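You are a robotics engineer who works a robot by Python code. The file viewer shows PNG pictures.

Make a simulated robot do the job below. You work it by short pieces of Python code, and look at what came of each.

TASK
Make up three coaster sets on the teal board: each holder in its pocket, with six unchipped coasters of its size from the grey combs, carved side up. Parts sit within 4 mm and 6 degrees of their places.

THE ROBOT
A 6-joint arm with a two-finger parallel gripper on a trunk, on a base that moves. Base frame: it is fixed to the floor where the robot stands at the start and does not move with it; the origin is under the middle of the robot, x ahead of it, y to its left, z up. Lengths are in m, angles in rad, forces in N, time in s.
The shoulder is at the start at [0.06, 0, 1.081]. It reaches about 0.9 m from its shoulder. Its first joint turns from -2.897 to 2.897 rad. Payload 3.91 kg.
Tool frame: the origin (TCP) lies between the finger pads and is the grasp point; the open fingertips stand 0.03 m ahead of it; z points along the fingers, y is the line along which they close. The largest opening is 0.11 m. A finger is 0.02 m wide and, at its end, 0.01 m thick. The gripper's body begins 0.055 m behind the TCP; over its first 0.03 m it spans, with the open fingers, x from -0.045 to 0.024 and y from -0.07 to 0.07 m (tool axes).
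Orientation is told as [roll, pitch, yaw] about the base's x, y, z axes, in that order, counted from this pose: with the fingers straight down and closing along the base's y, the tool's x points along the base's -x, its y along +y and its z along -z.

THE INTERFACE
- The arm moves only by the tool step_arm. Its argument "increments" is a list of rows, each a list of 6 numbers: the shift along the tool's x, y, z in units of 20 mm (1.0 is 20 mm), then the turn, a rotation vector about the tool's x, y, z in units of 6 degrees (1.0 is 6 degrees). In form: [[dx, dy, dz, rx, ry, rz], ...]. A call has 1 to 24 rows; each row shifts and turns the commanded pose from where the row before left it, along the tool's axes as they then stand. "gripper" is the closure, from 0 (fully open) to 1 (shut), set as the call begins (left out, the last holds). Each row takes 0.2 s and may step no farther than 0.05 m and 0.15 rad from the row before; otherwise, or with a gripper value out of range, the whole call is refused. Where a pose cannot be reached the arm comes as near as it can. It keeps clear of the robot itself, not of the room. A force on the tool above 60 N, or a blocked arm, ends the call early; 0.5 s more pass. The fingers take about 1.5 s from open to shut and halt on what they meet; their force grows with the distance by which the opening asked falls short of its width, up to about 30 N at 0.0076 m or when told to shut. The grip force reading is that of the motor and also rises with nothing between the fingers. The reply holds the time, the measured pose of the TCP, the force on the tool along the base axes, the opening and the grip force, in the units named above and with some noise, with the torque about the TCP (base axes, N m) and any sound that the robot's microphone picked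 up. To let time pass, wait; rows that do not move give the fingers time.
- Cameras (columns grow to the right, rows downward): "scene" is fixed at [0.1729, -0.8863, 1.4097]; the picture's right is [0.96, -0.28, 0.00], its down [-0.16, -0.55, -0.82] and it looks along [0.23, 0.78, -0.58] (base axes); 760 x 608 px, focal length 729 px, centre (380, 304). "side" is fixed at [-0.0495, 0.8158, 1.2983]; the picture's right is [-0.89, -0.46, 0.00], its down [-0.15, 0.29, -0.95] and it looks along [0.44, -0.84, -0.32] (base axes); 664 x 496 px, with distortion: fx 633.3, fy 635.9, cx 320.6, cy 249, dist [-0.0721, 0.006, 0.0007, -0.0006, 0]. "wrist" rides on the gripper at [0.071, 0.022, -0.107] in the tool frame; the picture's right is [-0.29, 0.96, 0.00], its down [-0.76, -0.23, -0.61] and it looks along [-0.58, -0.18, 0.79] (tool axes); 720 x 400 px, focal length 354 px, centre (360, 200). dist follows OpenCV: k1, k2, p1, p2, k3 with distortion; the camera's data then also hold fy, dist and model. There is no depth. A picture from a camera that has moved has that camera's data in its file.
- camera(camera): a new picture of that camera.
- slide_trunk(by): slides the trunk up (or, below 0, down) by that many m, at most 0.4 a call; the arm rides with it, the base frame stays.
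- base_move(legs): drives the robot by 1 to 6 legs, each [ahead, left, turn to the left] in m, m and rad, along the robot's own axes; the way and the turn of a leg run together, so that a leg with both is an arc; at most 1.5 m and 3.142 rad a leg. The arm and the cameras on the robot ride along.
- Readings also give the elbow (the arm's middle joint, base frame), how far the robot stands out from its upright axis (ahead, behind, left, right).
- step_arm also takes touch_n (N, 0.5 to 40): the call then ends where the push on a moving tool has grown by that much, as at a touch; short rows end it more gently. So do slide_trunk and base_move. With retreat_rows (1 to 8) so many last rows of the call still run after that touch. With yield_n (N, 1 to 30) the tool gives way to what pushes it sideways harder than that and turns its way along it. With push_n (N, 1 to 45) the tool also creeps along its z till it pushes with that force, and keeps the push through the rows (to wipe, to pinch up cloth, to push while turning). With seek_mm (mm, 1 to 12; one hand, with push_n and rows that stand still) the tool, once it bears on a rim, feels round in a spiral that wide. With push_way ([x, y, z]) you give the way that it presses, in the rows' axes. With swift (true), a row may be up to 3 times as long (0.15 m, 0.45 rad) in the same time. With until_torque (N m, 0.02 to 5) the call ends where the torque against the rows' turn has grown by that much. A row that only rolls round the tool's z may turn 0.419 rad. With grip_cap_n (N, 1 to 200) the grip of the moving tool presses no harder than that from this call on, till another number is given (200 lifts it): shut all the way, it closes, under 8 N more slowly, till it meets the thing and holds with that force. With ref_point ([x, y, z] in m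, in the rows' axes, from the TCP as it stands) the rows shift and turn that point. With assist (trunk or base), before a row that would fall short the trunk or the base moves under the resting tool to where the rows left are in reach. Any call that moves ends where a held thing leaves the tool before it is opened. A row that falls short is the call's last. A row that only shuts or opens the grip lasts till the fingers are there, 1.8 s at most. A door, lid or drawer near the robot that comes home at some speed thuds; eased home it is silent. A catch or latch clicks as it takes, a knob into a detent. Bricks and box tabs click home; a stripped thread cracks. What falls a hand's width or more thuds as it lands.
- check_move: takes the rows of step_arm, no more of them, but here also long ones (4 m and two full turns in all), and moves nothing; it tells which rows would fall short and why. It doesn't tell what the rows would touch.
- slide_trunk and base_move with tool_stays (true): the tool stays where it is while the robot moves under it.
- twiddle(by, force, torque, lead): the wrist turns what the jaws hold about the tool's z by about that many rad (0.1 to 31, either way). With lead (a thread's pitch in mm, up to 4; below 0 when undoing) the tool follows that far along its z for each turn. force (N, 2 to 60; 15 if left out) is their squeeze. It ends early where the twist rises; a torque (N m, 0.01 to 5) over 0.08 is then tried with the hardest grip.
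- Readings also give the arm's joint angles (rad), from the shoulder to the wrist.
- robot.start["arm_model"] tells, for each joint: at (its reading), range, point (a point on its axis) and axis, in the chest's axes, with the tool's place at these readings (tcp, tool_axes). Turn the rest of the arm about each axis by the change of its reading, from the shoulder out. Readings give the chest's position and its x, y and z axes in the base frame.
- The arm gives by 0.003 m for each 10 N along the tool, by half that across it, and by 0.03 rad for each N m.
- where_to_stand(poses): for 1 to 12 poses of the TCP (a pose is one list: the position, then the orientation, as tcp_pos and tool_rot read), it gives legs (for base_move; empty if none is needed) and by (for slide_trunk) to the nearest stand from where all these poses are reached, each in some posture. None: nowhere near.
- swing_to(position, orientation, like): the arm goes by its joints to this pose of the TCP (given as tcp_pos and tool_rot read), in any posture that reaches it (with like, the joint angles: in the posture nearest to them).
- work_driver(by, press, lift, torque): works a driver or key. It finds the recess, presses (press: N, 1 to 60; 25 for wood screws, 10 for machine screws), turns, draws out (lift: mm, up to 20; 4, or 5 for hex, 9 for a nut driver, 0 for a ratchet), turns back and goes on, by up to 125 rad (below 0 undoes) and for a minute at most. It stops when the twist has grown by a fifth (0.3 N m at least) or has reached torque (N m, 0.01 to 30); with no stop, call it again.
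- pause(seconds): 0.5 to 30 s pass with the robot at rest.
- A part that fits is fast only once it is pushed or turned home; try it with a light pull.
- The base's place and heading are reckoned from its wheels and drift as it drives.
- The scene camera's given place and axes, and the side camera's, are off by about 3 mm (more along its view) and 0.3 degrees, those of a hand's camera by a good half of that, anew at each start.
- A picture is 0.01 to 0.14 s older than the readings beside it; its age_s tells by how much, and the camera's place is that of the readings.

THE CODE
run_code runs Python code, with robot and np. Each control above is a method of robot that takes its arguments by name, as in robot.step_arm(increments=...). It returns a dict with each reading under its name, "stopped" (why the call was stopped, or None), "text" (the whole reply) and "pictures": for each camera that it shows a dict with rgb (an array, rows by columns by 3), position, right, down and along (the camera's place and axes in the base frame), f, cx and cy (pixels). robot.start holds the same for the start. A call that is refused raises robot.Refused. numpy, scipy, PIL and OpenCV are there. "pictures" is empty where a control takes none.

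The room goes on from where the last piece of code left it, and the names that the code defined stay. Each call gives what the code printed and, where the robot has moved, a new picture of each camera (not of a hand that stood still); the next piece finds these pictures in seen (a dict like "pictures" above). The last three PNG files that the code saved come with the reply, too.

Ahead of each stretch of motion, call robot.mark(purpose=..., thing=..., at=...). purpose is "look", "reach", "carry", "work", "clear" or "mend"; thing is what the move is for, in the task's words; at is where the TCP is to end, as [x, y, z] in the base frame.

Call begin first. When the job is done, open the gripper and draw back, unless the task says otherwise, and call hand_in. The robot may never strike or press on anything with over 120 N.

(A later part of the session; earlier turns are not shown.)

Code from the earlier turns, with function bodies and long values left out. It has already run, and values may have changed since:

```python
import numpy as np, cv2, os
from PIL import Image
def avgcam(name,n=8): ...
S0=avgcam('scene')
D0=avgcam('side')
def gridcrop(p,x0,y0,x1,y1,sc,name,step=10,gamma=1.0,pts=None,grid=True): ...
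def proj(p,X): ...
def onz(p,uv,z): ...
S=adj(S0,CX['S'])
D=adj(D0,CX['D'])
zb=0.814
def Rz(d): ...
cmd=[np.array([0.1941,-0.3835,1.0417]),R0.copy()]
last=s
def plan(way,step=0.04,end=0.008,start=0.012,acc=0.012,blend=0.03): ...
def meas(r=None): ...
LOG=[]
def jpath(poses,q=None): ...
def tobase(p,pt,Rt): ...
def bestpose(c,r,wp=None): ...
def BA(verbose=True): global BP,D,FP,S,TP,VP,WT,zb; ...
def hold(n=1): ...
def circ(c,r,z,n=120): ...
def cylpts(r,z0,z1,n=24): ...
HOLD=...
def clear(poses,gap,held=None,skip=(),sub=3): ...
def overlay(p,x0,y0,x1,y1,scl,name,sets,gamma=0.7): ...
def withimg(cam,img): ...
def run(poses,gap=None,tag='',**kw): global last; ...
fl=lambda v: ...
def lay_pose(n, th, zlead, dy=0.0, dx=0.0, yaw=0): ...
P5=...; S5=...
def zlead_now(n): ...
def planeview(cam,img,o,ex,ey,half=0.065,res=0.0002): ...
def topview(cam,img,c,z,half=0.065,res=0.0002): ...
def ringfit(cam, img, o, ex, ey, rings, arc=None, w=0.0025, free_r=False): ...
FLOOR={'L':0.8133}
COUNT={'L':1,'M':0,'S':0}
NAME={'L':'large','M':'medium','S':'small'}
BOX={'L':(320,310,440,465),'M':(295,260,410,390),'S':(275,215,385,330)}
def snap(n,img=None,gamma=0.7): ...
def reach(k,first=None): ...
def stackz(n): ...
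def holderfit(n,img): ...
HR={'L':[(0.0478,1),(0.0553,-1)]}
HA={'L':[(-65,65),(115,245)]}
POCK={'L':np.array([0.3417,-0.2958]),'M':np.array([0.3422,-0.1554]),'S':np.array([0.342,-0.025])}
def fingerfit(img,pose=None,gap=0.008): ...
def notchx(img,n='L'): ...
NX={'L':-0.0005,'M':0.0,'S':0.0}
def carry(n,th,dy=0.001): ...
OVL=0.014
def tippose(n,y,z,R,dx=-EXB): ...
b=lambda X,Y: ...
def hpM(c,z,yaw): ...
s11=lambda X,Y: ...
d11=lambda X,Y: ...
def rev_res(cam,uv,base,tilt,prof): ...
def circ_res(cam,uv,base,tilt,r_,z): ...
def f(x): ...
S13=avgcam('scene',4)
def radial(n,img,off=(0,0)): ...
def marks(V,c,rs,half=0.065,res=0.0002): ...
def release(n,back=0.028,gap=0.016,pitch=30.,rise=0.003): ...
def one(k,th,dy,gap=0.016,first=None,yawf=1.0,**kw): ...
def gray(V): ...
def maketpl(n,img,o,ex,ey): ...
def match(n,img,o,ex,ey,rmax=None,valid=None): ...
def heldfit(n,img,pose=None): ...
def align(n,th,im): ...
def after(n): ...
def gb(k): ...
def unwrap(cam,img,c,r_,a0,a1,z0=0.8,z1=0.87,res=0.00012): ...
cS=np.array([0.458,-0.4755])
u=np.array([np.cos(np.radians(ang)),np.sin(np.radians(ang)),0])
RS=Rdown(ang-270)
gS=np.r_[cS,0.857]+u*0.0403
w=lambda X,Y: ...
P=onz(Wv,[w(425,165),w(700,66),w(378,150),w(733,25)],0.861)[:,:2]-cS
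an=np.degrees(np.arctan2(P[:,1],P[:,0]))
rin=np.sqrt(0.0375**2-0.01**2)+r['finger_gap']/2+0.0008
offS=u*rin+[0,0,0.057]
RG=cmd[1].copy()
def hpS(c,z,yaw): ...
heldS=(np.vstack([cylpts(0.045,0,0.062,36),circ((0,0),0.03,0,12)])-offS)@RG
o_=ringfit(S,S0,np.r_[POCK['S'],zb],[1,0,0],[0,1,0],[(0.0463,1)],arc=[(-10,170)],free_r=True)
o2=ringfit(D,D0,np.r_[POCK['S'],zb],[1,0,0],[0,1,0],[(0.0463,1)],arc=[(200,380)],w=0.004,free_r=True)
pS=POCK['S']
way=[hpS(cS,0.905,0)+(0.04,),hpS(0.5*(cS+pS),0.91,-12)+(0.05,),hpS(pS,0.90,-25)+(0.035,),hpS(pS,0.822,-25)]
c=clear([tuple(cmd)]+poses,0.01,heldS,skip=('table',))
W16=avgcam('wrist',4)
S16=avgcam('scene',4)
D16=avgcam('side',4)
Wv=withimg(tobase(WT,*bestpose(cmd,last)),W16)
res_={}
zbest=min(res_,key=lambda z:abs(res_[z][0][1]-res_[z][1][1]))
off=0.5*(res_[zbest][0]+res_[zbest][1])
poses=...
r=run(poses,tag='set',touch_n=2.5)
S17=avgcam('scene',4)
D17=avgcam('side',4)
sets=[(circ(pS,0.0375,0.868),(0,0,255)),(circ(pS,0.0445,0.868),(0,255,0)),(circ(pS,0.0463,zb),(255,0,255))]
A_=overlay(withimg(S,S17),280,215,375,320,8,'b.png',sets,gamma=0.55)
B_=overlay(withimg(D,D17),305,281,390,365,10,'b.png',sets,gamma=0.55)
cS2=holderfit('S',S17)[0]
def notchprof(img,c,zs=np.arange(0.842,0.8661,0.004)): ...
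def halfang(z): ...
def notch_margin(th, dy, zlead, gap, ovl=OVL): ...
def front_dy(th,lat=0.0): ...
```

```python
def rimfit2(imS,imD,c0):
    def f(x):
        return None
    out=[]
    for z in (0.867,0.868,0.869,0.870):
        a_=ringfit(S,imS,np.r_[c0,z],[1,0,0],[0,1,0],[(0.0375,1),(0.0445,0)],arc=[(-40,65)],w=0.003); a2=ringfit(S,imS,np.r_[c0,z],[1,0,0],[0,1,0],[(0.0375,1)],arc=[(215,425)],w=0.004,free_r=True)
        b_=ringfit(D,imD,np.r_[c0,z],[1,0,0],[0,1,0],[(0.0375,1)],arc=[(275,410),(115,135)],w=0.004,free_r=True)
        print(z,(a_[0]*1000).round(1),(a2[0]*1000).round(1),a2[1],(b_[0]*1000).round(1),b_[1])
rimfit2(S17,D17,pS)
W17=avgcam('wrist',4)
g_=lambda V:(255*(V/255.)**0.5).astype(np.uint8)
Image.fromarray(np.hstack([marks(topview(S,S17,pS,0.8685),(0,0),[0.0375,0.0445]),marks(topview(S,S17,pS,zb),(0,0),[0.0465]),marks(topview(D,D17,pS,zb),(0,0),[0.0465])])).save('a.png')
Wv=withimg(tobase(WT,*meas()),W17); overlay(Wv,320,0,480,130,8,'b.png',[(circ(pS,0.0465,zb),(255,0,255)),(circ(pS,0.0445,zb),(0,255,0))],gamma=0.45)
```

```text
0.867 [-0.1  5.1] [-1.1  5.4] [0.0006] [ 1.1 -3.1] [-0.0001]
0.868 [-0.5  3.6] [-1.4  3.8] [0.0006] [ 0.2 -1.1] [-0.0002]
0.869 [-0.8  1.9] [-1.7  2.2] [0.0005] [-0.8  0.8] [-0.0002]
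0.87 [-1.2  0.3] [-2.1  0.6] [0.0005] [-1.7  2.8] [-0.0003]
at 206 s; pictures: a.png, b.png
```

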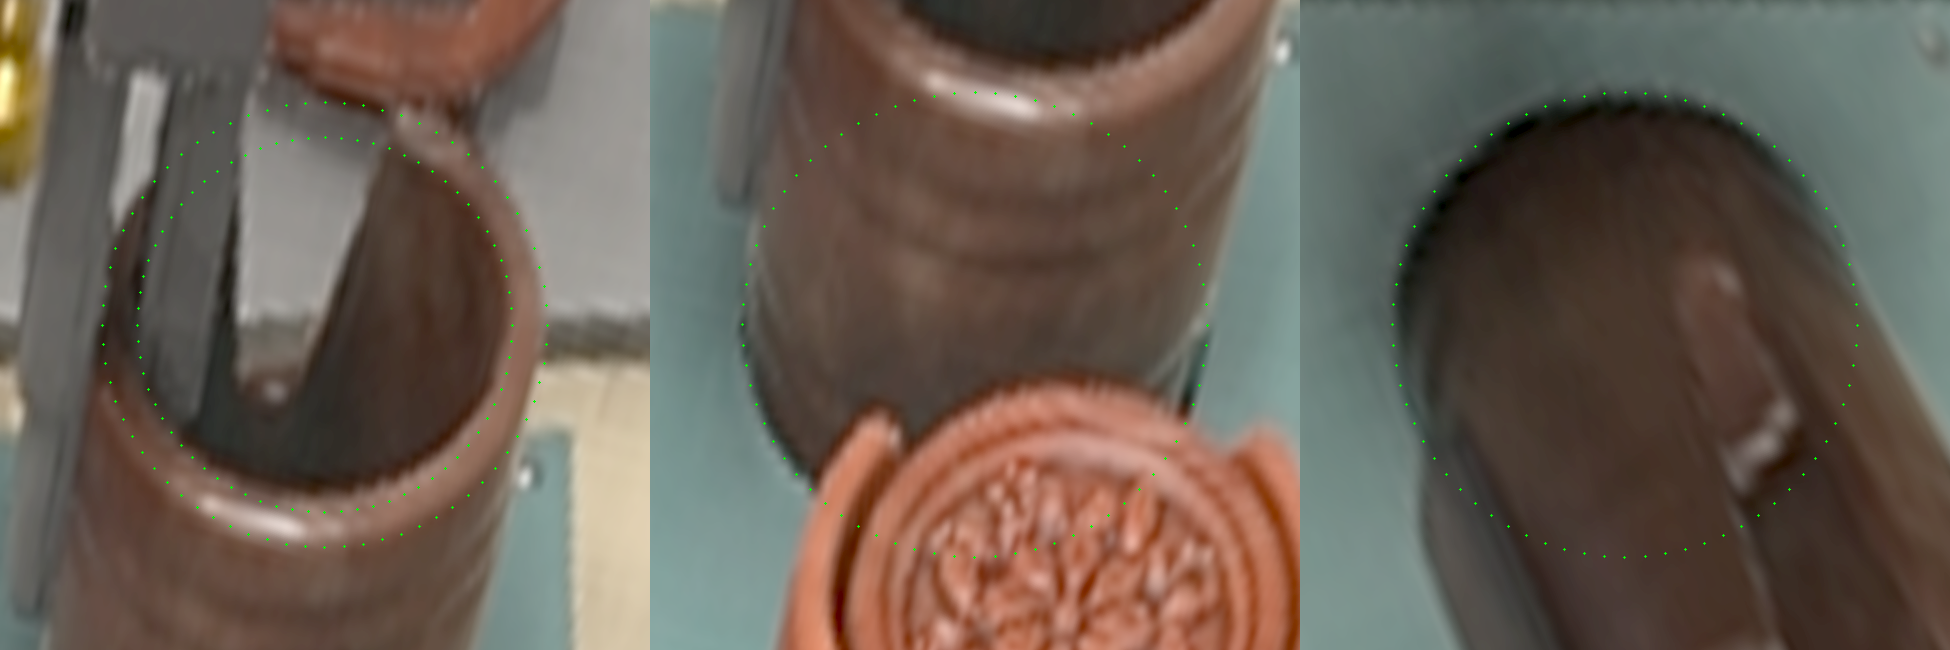

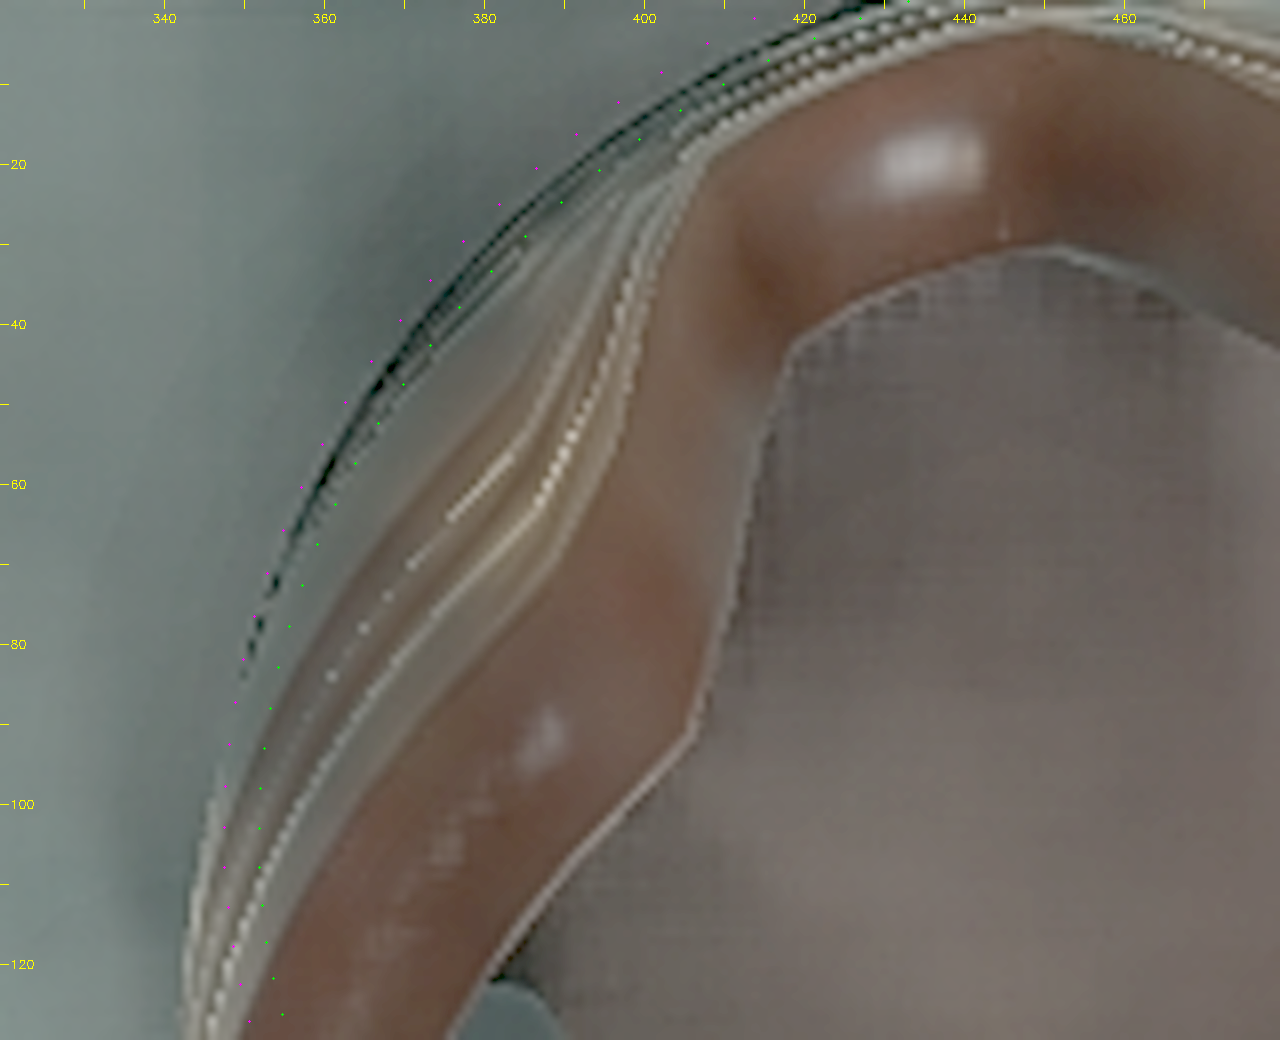

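```python
p,R=cmd[0].copy(),cmd[1].copy()
r=run([(p+[0.0007,-0.0008,0],R),(p+[0.0013,-0.0015,-0.0002],R)],tag='centre',touch_n=5)
robot.mark(purpose='clear',thing='small holder',at=fl(cmd[0]+[0,0,0.06]))
r=run(hold(1),gap=0.018,tag='open')
reach(('A',1),first=[(cmd[0]+[0,0,0.08],cmd[1],0.03)])
S18=avgcam('scene',5); D18=avgcam('side',5); rimfit2(S18,D18,pS)
Image.fromarray(np.hstack([marks(topview(S,S18,pS,0.8685),(0,0),[0.0375,0.0445]),marks(topview(D,D18,pS,0.8685),(0,0),[0.0375,0.0445])])).save('a.png')
print(notchprof(S18,pS))
```

```text
centre t 206.6 tcp [ 0.301  -0.0258  0.8635] err [0.4 0.7 1.8] deg [0.  0.1 0.2] F [-0.6, 0.0, -1.3] gap 0.007 gf 29.7 trunk 1.0812  
open t 207.2 tcp [ 0.3015 -0.0255  0.8632] err [0.9 1.  1.5] deg [ 0.   0.1 -0.2] F [-0.4, 1.0, -0.1] gap 0.0181 gf 0.1 trunk 1.0812  ['mean force: [-0.18, 0.19, -0.65]']
reach 20 [(22.5, 'board'), (65.9, 'M')] [(46.5, 'S'), (72.5, 'lattice')]
at A1 t 211.5 tcp [ 0.4902 -0.0382  0.8921] err [ 0.4 -1.6 -0.7] deg [ 0.   0.3 -0.1] F [-0.5, -0.2, -0.1] gap 0.0181 gf 0.1 trunk 1.0812  
grip t 212.3 tcp [ 0.4903 -0.0378  0.8923] err [ 0.5 -1.3 -0.5] deg [ 0.   0.3 -0.1] F [-0.2, 0.2, 0.3] gap 0.0078 gf 30.0 trunk 1.0812  ['mean force: [-0.07, 0.4, 0.31]']
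0.867 [0.6 1.7] [0.3 1.8] [0.0001] [ 1.4 -3.7] [0.0001]
0.868 [0.3 0. ] [0.  0.2] [0.] [ 0.5 -1.8] [0.]
0.869 [-0.2 -1.6] [-0.3 -1.4] [-0.0001] [-0.4  0.2] [-0.]
0.87 [-0.5 -3.2] [-0.6 -3. ] [-0.0001] [-1.4  2.2] [-0.0001]
[[ 0.842  -0.0088  0.0078  0.0166 12.75  ]
 [ 0.846  -0.0095  0.0086  0.0181 14.    ]
 [ 0.85   -0.0108  0.0092  0.02   15.5   ]
 [ 0.854  -0.0116  0.0102  0.0218 16.875 ]
 [ 0.858  -0.0124  0.0111  0.0235 18.25  ]
 [ 0.862  -0.0136  0.0124  0.026  20.25  ]
 [ 0.866  -0.0147  0.0134  0.0281 22.    ]]
at 212 s; pictures: scene, wrist, side, a.png
```

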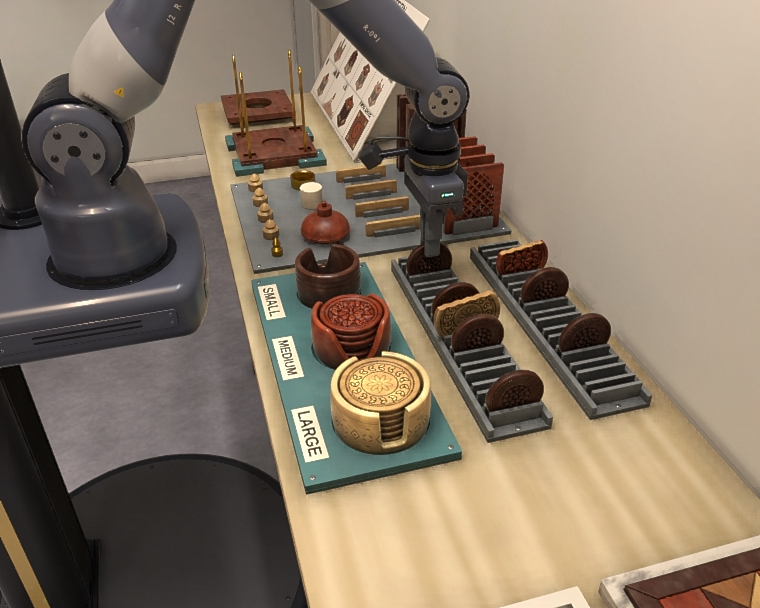

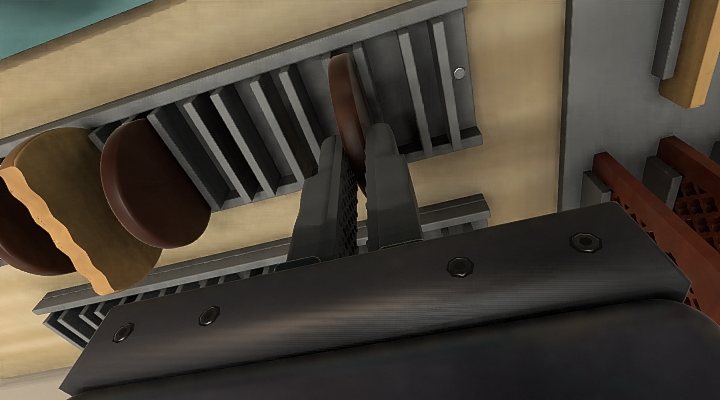

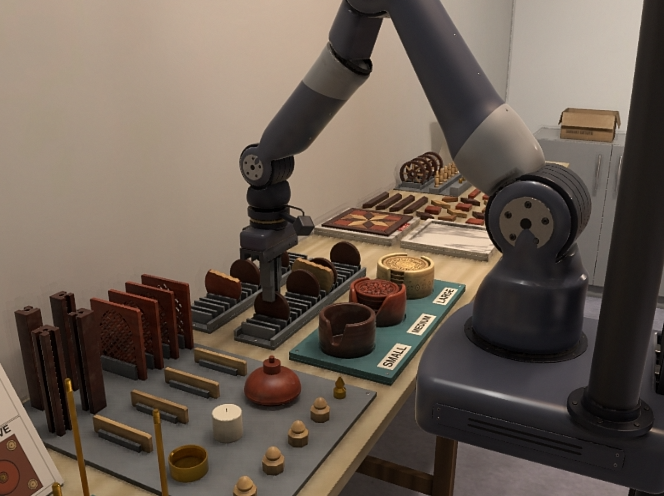

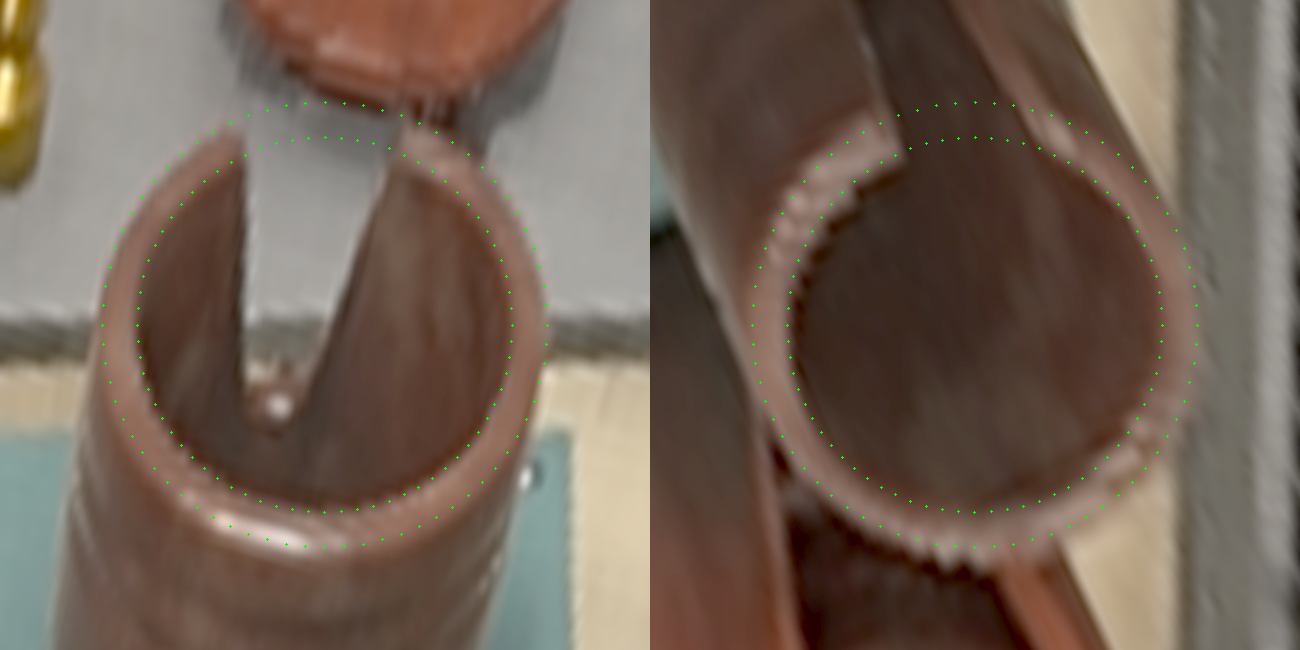

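```python
HOLD['S']['c']=pS+[0,-0.0007]; NX['S']=-0.0006; th=45; dy=front_dy(th,0.0005)+0.0008; print(dy)
carry('S',th,dy=dy)
S19=avgcam('scene',6); pp,RR=cmd; o=pp+RR@[0,-0.0045,0.0296-OVL+0.035]
V=planeview(S,S19,o,-RR[:,0],-RR[:,2],half=0.05,res=0.00015)
print(fingerfit(S19),ringfit(S,S19,o,-RR[:,0],-RR[:,2],[(0.0345,0)],arc=[(-20,60),(120,200)],w=0.004,free_r=True))
BOX['S']=(280,185,380,315)
Image.fromarray(np.hstack([marks(V,(0,0),[0.0005,0.035],res=0.00015)[:650],snap('S',S19,0.55)])).save('a.png')
```

```text
0.008929942314911206
carry 13 0.03 [(9.0, 'S'), (47.7, 'board'), (48.4, 'M')]
over S t 215.2 tcp [0.3433 0.0072 0.9427] err [1.6 1.8 1.8] deg [ 0.   0.1 -0.3] F [-0.2, 0.8, -0.4] gap 0.0078 gf 29.7 trunk 1.0812  
(np.float64(0.00020000000000000052), np.float64(0.0192)) (array([ 0.0002, -0.0003]), array([-0.0003]), np.float64(0.0007076818630340287))
at 215 s; pictures: scene, wrist, side, a.png
```

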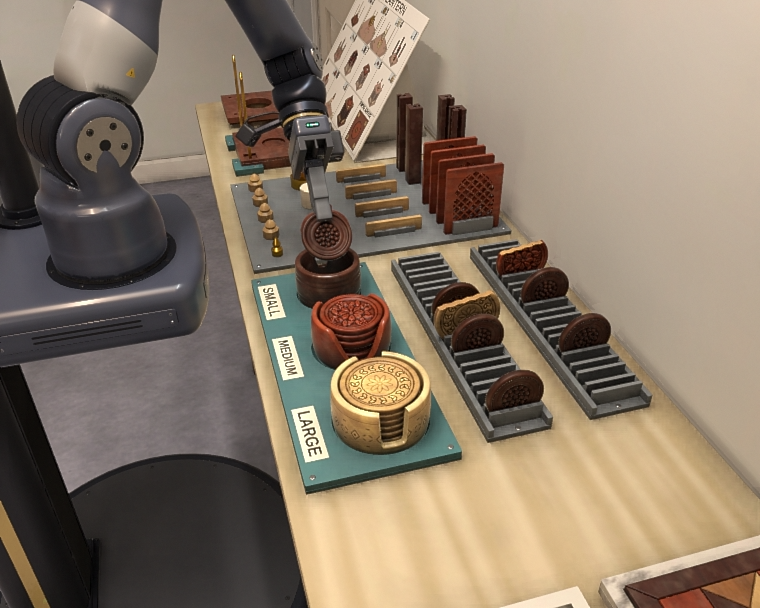

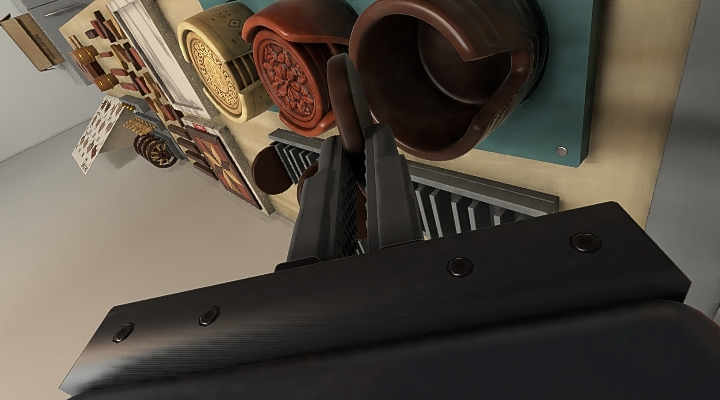

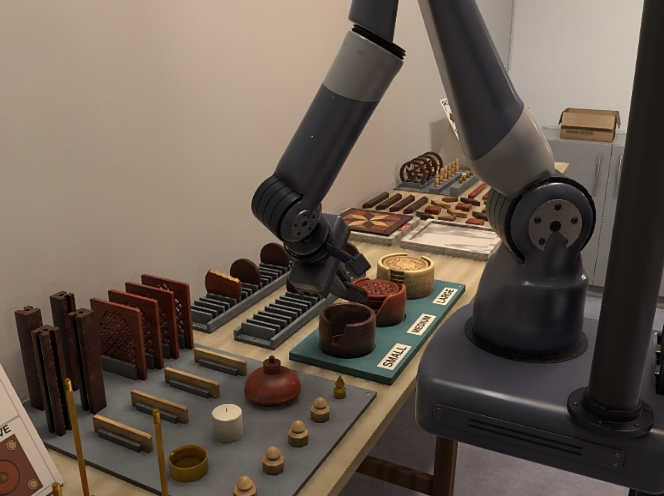

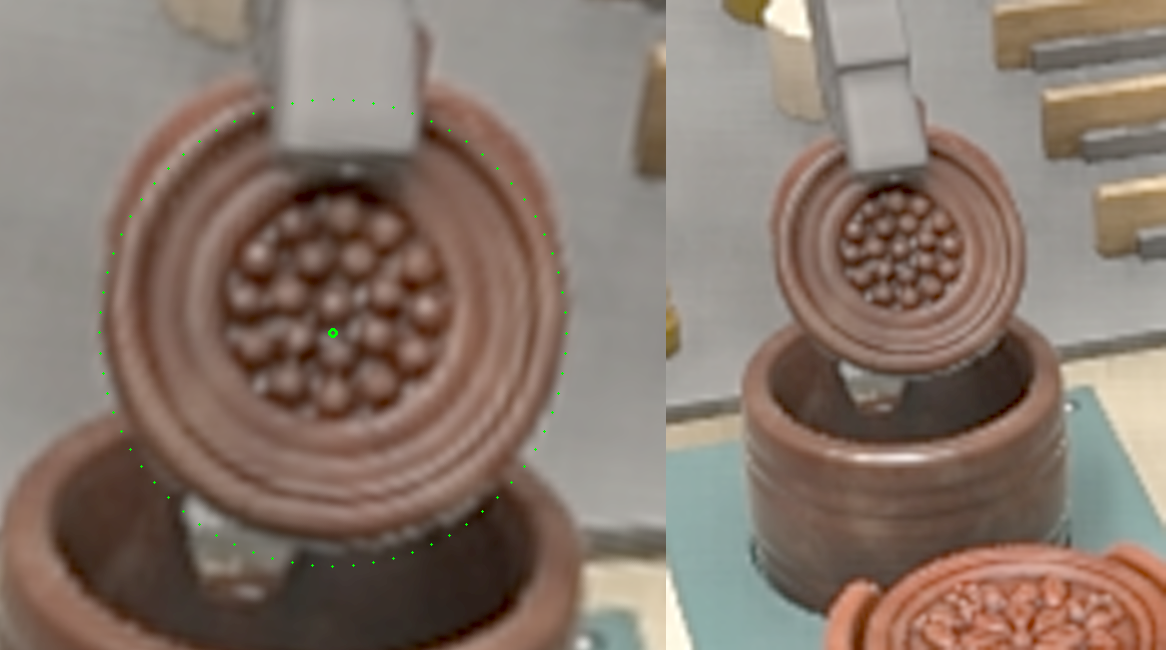

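```python
off=ringfit(S,S19,o+0.004*(-RR[:,2]),-RR[:,0],-RR[:,2],[(0.0178,1)],w=0.002,free_r=True); print(off)
maketpl('S',S19,o+off[0][0]*-RR[:,0]+(0.004+off[0][1])*-RR[:,2],-RR[:,0],-RR[:,2])
def fingerfit(img,pose=None,gap=0.008):
    pp,RR=pose or cmd; xs=np.linspace(-0.018,0.018,181); zs=np.linspace(0.017,0.024,10)
    P=np.array([[x,-(gap/2+0.009),z] for z in zs for x in xs])@RR.T+pp
    uv=(proj(S,P)-0.5).astype(np.float32).reshape(len(zs),len(xs),2)
    v=cv2.remap(img['rgb'].astype(np.float32),uv[...,0],uv[...,1],cv2.INTER_CUBIC)[...,2].mean(0); d=np.gradient(cv2.GaussianBlur(v[None],(9,1),1.5)[0])
    i1=d[:80].argmax(); i2=100+d[100:].argmin()
    return -(xs[i1]+xs[i2])/2, xs[i2]-xs[i1]
print(fingerfit(S19),fingerfit(S13,[l for l in LOG if l[0]=='over M'][0][1:3]),fingerfit(S5,P5[:2]))
hf=heldfit('S',S19); ex,wd=fingerfit(S19); print(hf)
dx=-hf[0][0]; yaw=float(np.degrees((dx+ex-NX['S'])/0.038)); print(dx,yaw)
yaw=float(np.clip(yaw,-3,3)); dy=0.0082; z=stackz('S')
r=run([lay_pose('S',th,zz,dy=dy,dx=dx,yaw=yaw) for zz in (0.870,0.858,0.846,0.835,0.828,z+0.011)],tag='lower',touch_n=2.5)
S20=avgcam('scene',5); W20=avgcam('wrist',4); print(heldfit('S',S20),fingerfit(S20),holderfit('S',S20)[0]-pS)
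c=HOLD['S']['c']; Wv=withimg(tobase(WT,*cmd),W20)
overlay(Wv,260,0,520,220,5,'b.png',[(circ(c,0.0375,0.868),(0,0,255)),(circ(c,0.0445,0.868),(0,255,0)),(circ(pS,0.0465,zb),(255,0,255))],gamma=0.45)
gridcrop(S20,285,215,370,300,10,'a.png',gamma=0.55)
```

```text
(array([-0.0001,  0.0011]), array([0.0004]), np.float64(0.00036691588516357394))
(np.float64(0.0008000000000000004), np.float64(0.020399999999999998)) (np.float64(0.001), np.float64(0.0184)) (np.float64(0.0014999999999999996), np.float64(0.019))
(array([0.    , 0.0051]), np.float64(0.0), 0.9971533417701721)
-0.0 2.110897139955665
lower t 217.7 tcp [0.3414 0.0063 0.8893] err [0.8 1.6 1.1] deg [-0.   0.2 -0.3] F [0.5, 0.5, -0.4] gap 0.0078 gf 29.9 trunk 1.0812  
(array([0.    , 0.0039]), np.float64(0.0), 0.6285640001296997) (np.float64(0.0008000000000000004), np.float64(0.020399999999999998)) [-0.0006 -0.0002]
at 218 s; pictures: scene, wrist, side, b.png, a.png
```

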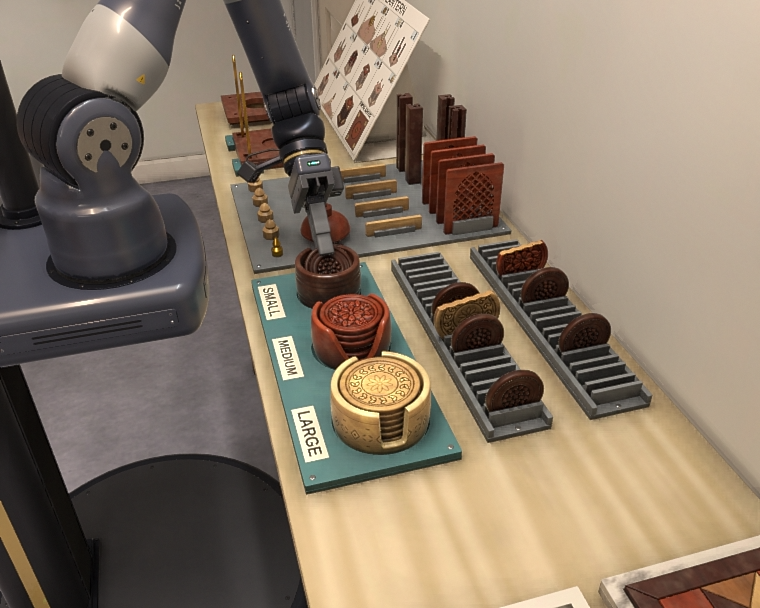

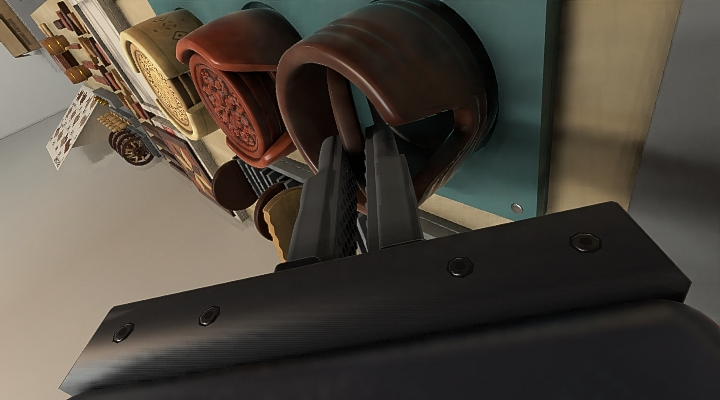

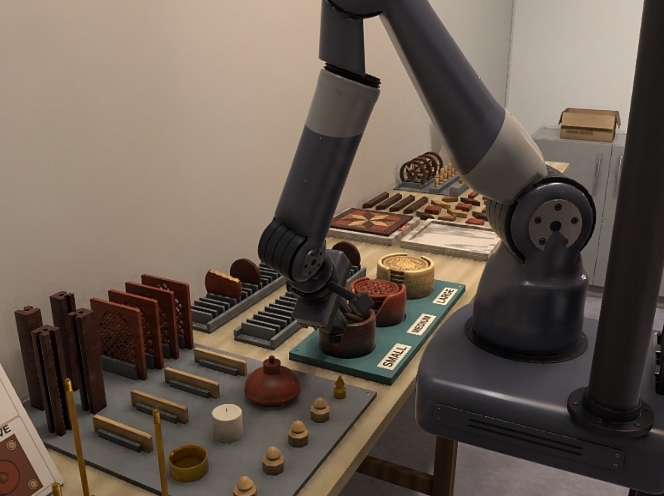

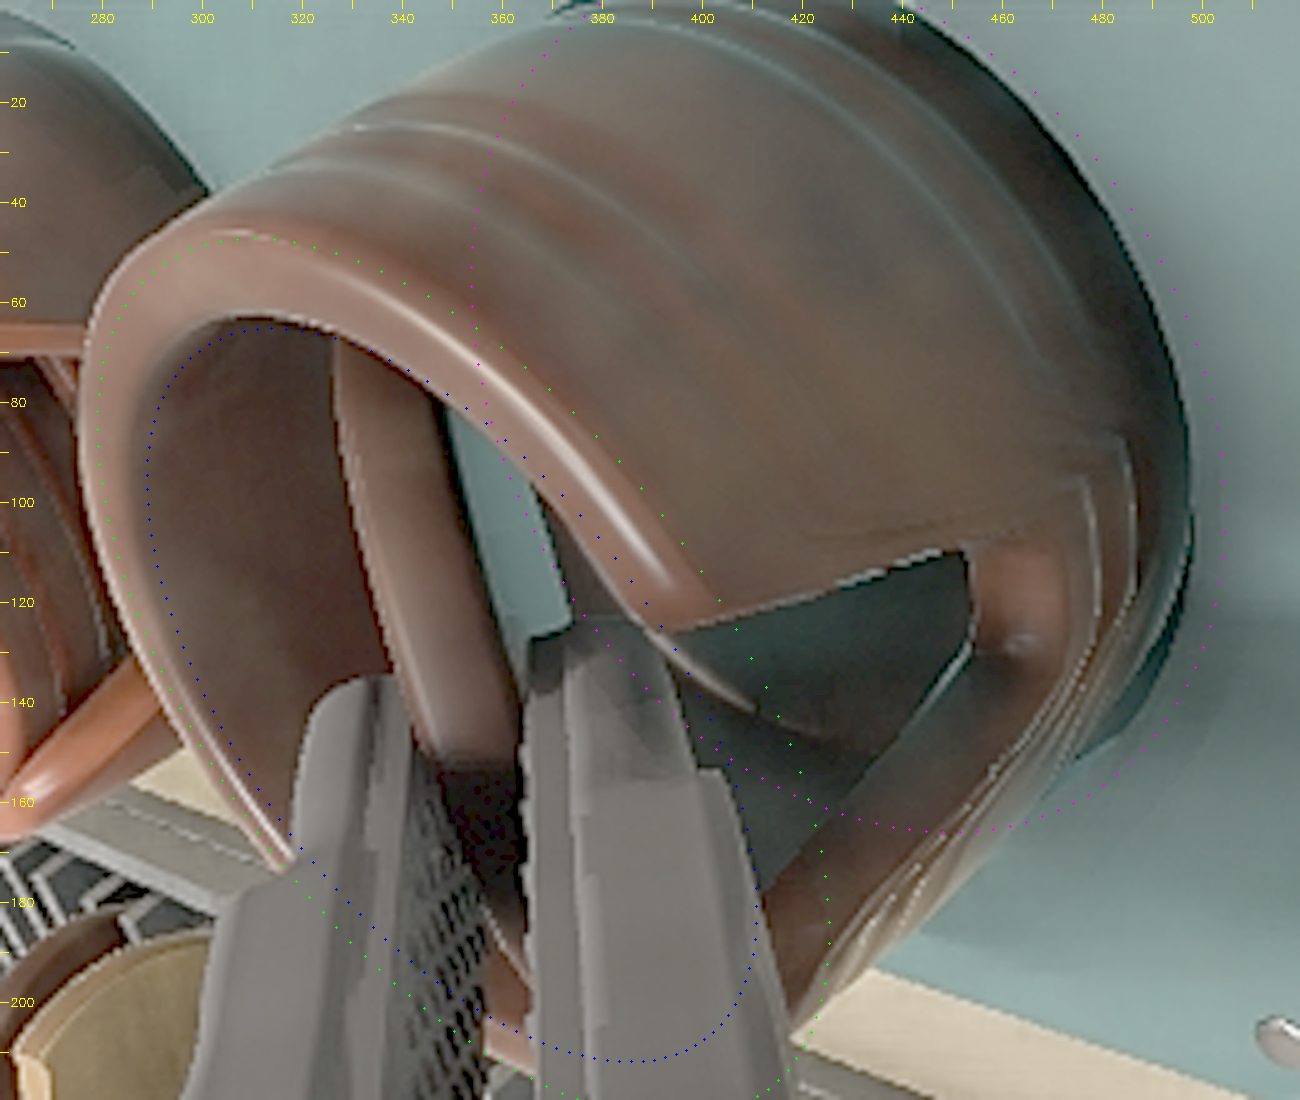

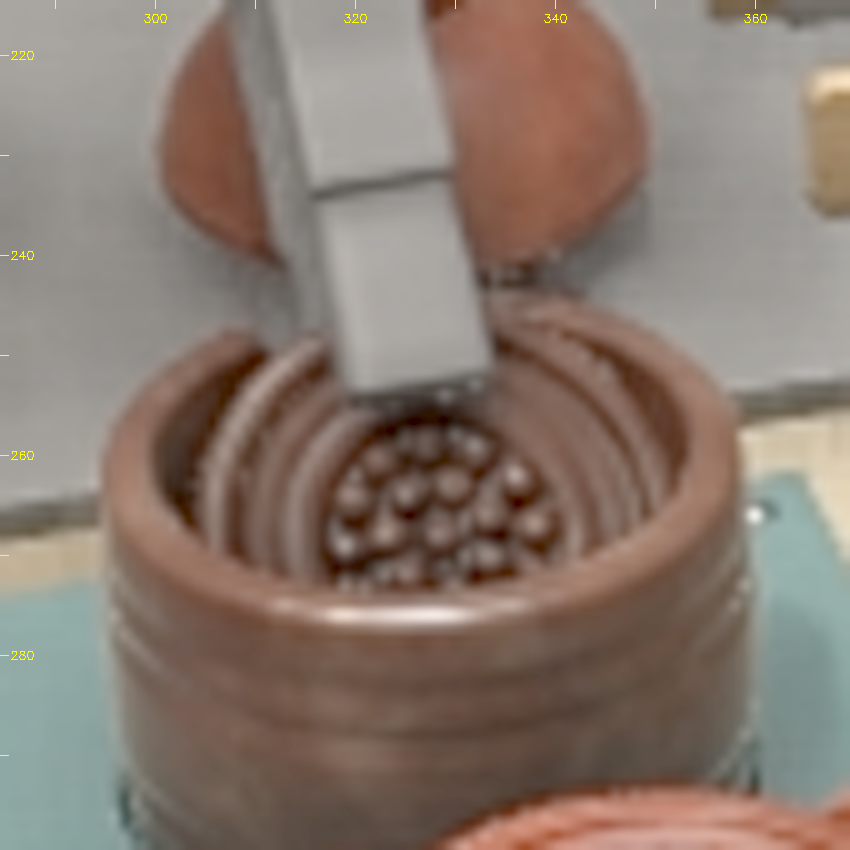

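```python
dy=0.0062
r=run([lay_pose('S',th,z+dz,dy=d_,dx=dx,yaw=yaw) for dz,d_ in ((0.008,0.007),(0.005,dy),(0.003,dy),(0.0015,dy),(0.0,dy),(-0.0012,dy))],tag='lower',touch_n=2.5)
print('lead',zlead_now('S')-np.r_[HOLD['S']['c'],z])
S21=avgcam('scene',5); W21=avgcam('wrist',4); print(fingerfit(S21),holderfit('S',S21)[0]-pS)
Wv=withimg(tobase(WT,*cmd),W21)
overlay(Wv,240,0,500,220,5,'b.png',[(circ(c,0.0375,0.868),(0,0,255)),(circ(c,0.0445,0.868),(0,255,0))],gamma=0.45)
gridcrop(S21,285,215,370,300,8,'a.png',gamma=0.55)
```

```text
lower t 219.2 tcp [0.3413 0.0037 0.8754] err [ 0.6  1.  -0.6] deg [-0.   0.2 -0.3] F [-0.1, -0.1, 0.2] gap 0.0078 gf 29.8 trunk 1.0812  
lead [ 0.0011 -0.0288 -0.0012]
(np.float64(0.0008999999999999998), np.float64(0.0202)) [ 0.0011 -0.0015]
at 219 s; pictures: scene, wrist, side, b.png, a.png
```

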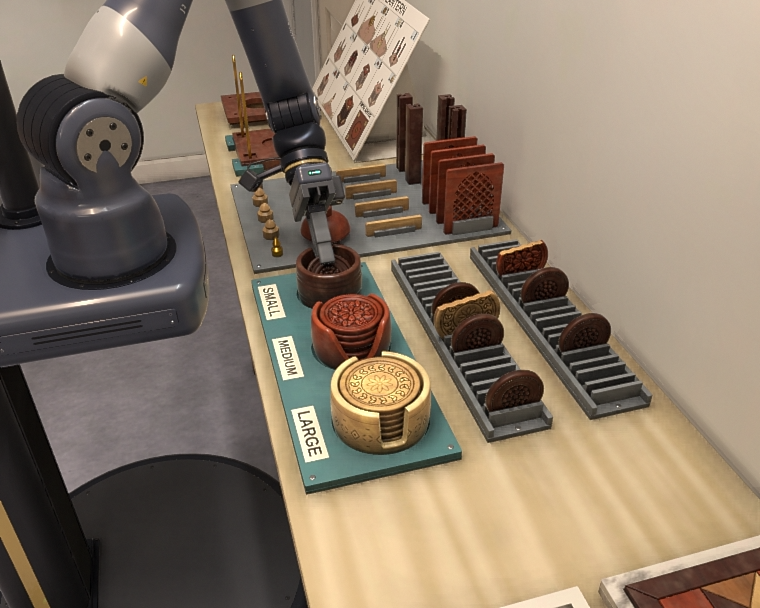

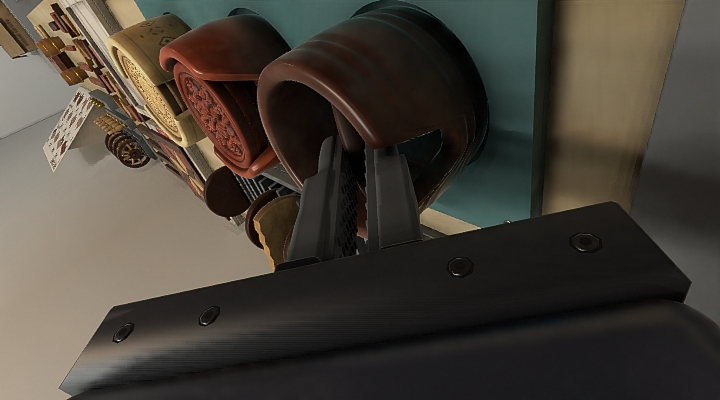

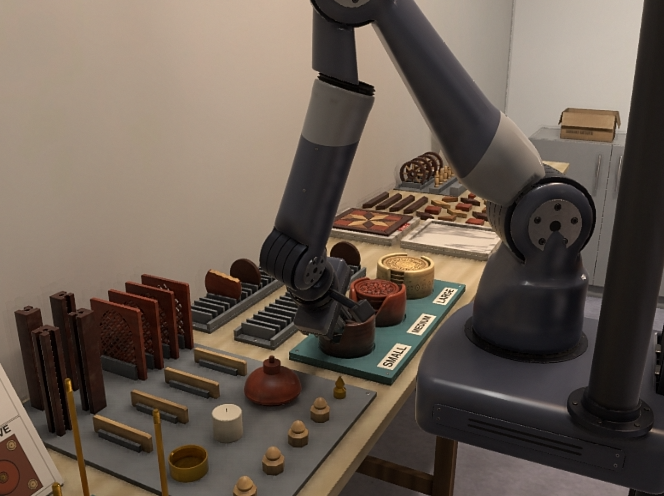

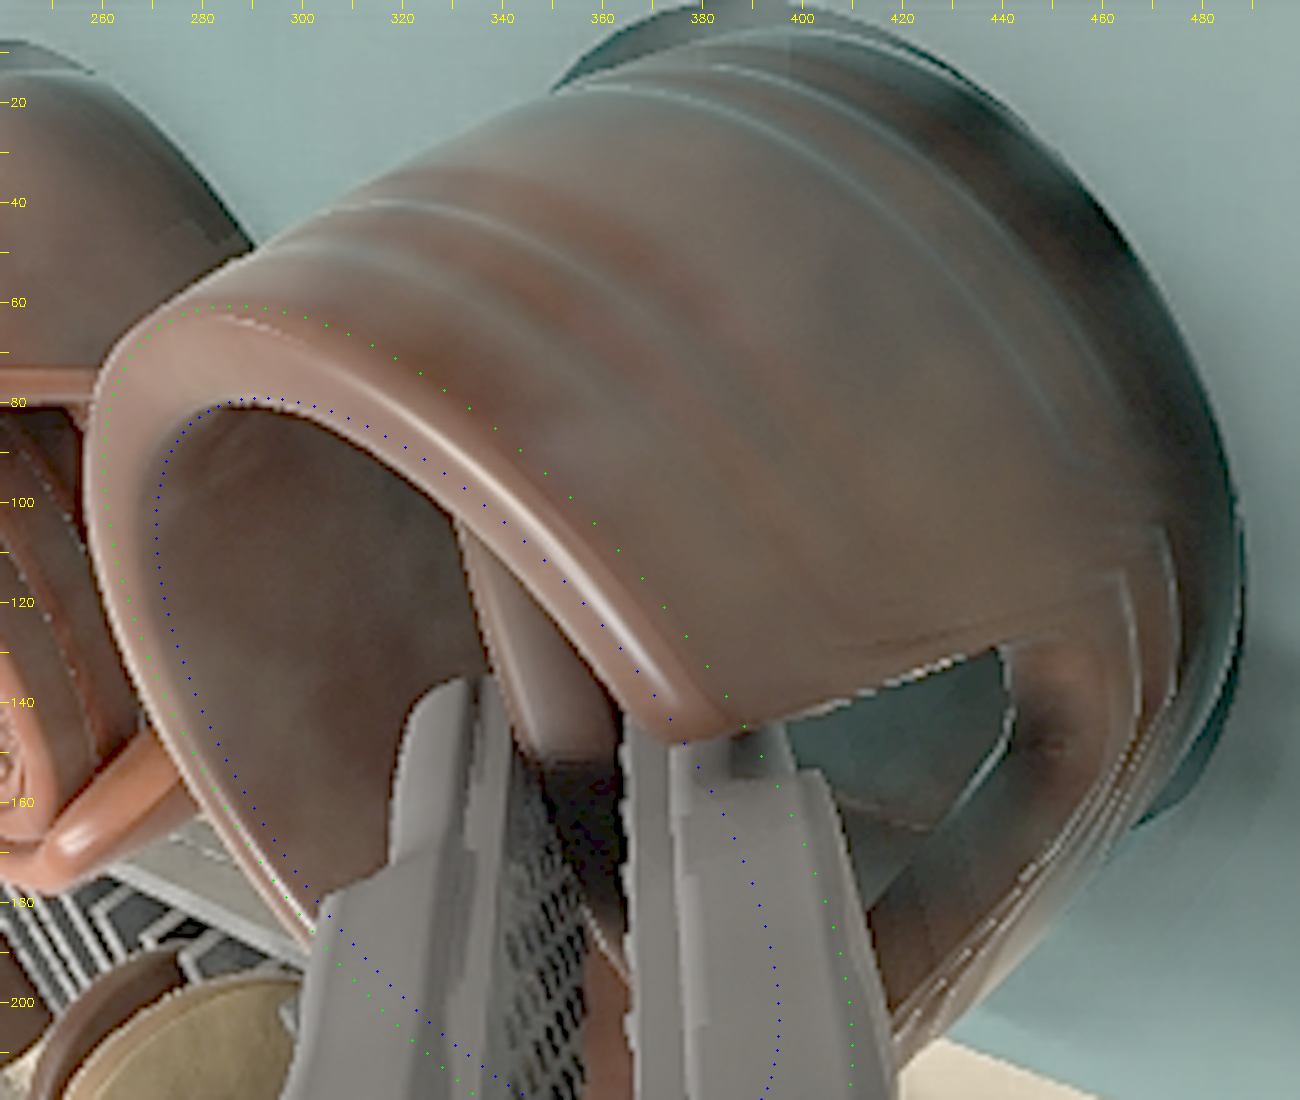

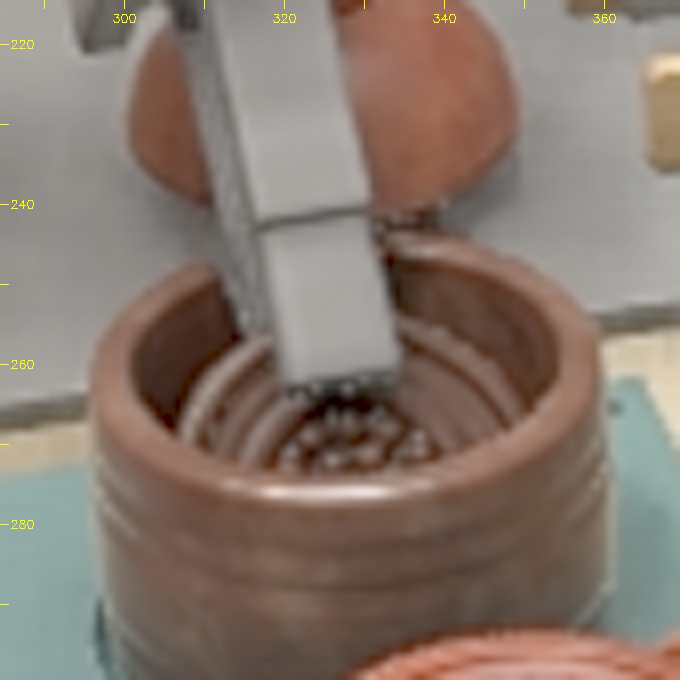

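```python
def release_axial(n,back=0.034,gap=0.013):
    p,R=cmd[0].copy(),cmd[1].copy(); u=-R[:,2]
    poses=[(p+u*back*t,R) for t in (0.12,0.28,0.48,0.73,1.0)]
    robot.mark(purpose='clear',thing=NAME[n]+' coaster',at=fl(poses[-1][0]))
    r=run(hold(1),gap=gap,tag='open'); r=run(poses,tag='back'); COUNT[n]+=1
release_axial('S')
S22=avgcam('scene',5); W22=avgcam('wrist',4); D22=avgcam('side',3); print(holderfit('S',S22)[0]-pS)
Wv=withimg(tobase(WT,*bestpose(cmd,last)),W22); c=holderfit('S',S22)[0]
overlay(Wv,290,0,550,200,5,'b.png',[(circ(c,0.035,0.8138+0.009),(0,255,0))],gamma=0.4)
overlay(withimg(S,S22),285,215,370,300,8,'a.png',[(circ(c,0.035,0.8138+0.009),(0,255,0))],gamma=0.45)
```

```text
open t 219.7 tcp [0.3416 0.0035 0.875 ] err [ 0.9  0.8 -1. ] deg [-0.   0.2 -0.3] F [0.2, 0.2, -0.4] gap 0.013 gf 0.1 trunk 1.0812  ['mean force: [0.13, -0.38, -0.2]']
back t 221.2 tcp [0.341  0.0255 0.9008] err [ 1.2 -1.2  0.8] deg [-0.   0.2 -0.3] F [0.0, 0.7, -0.2] gap 0.013 gf 0.0 trunk 1.0812  
[ 0.001  -0.0012]
at 221 s; pictures: scene, wrist, side, b.png, a.png
```

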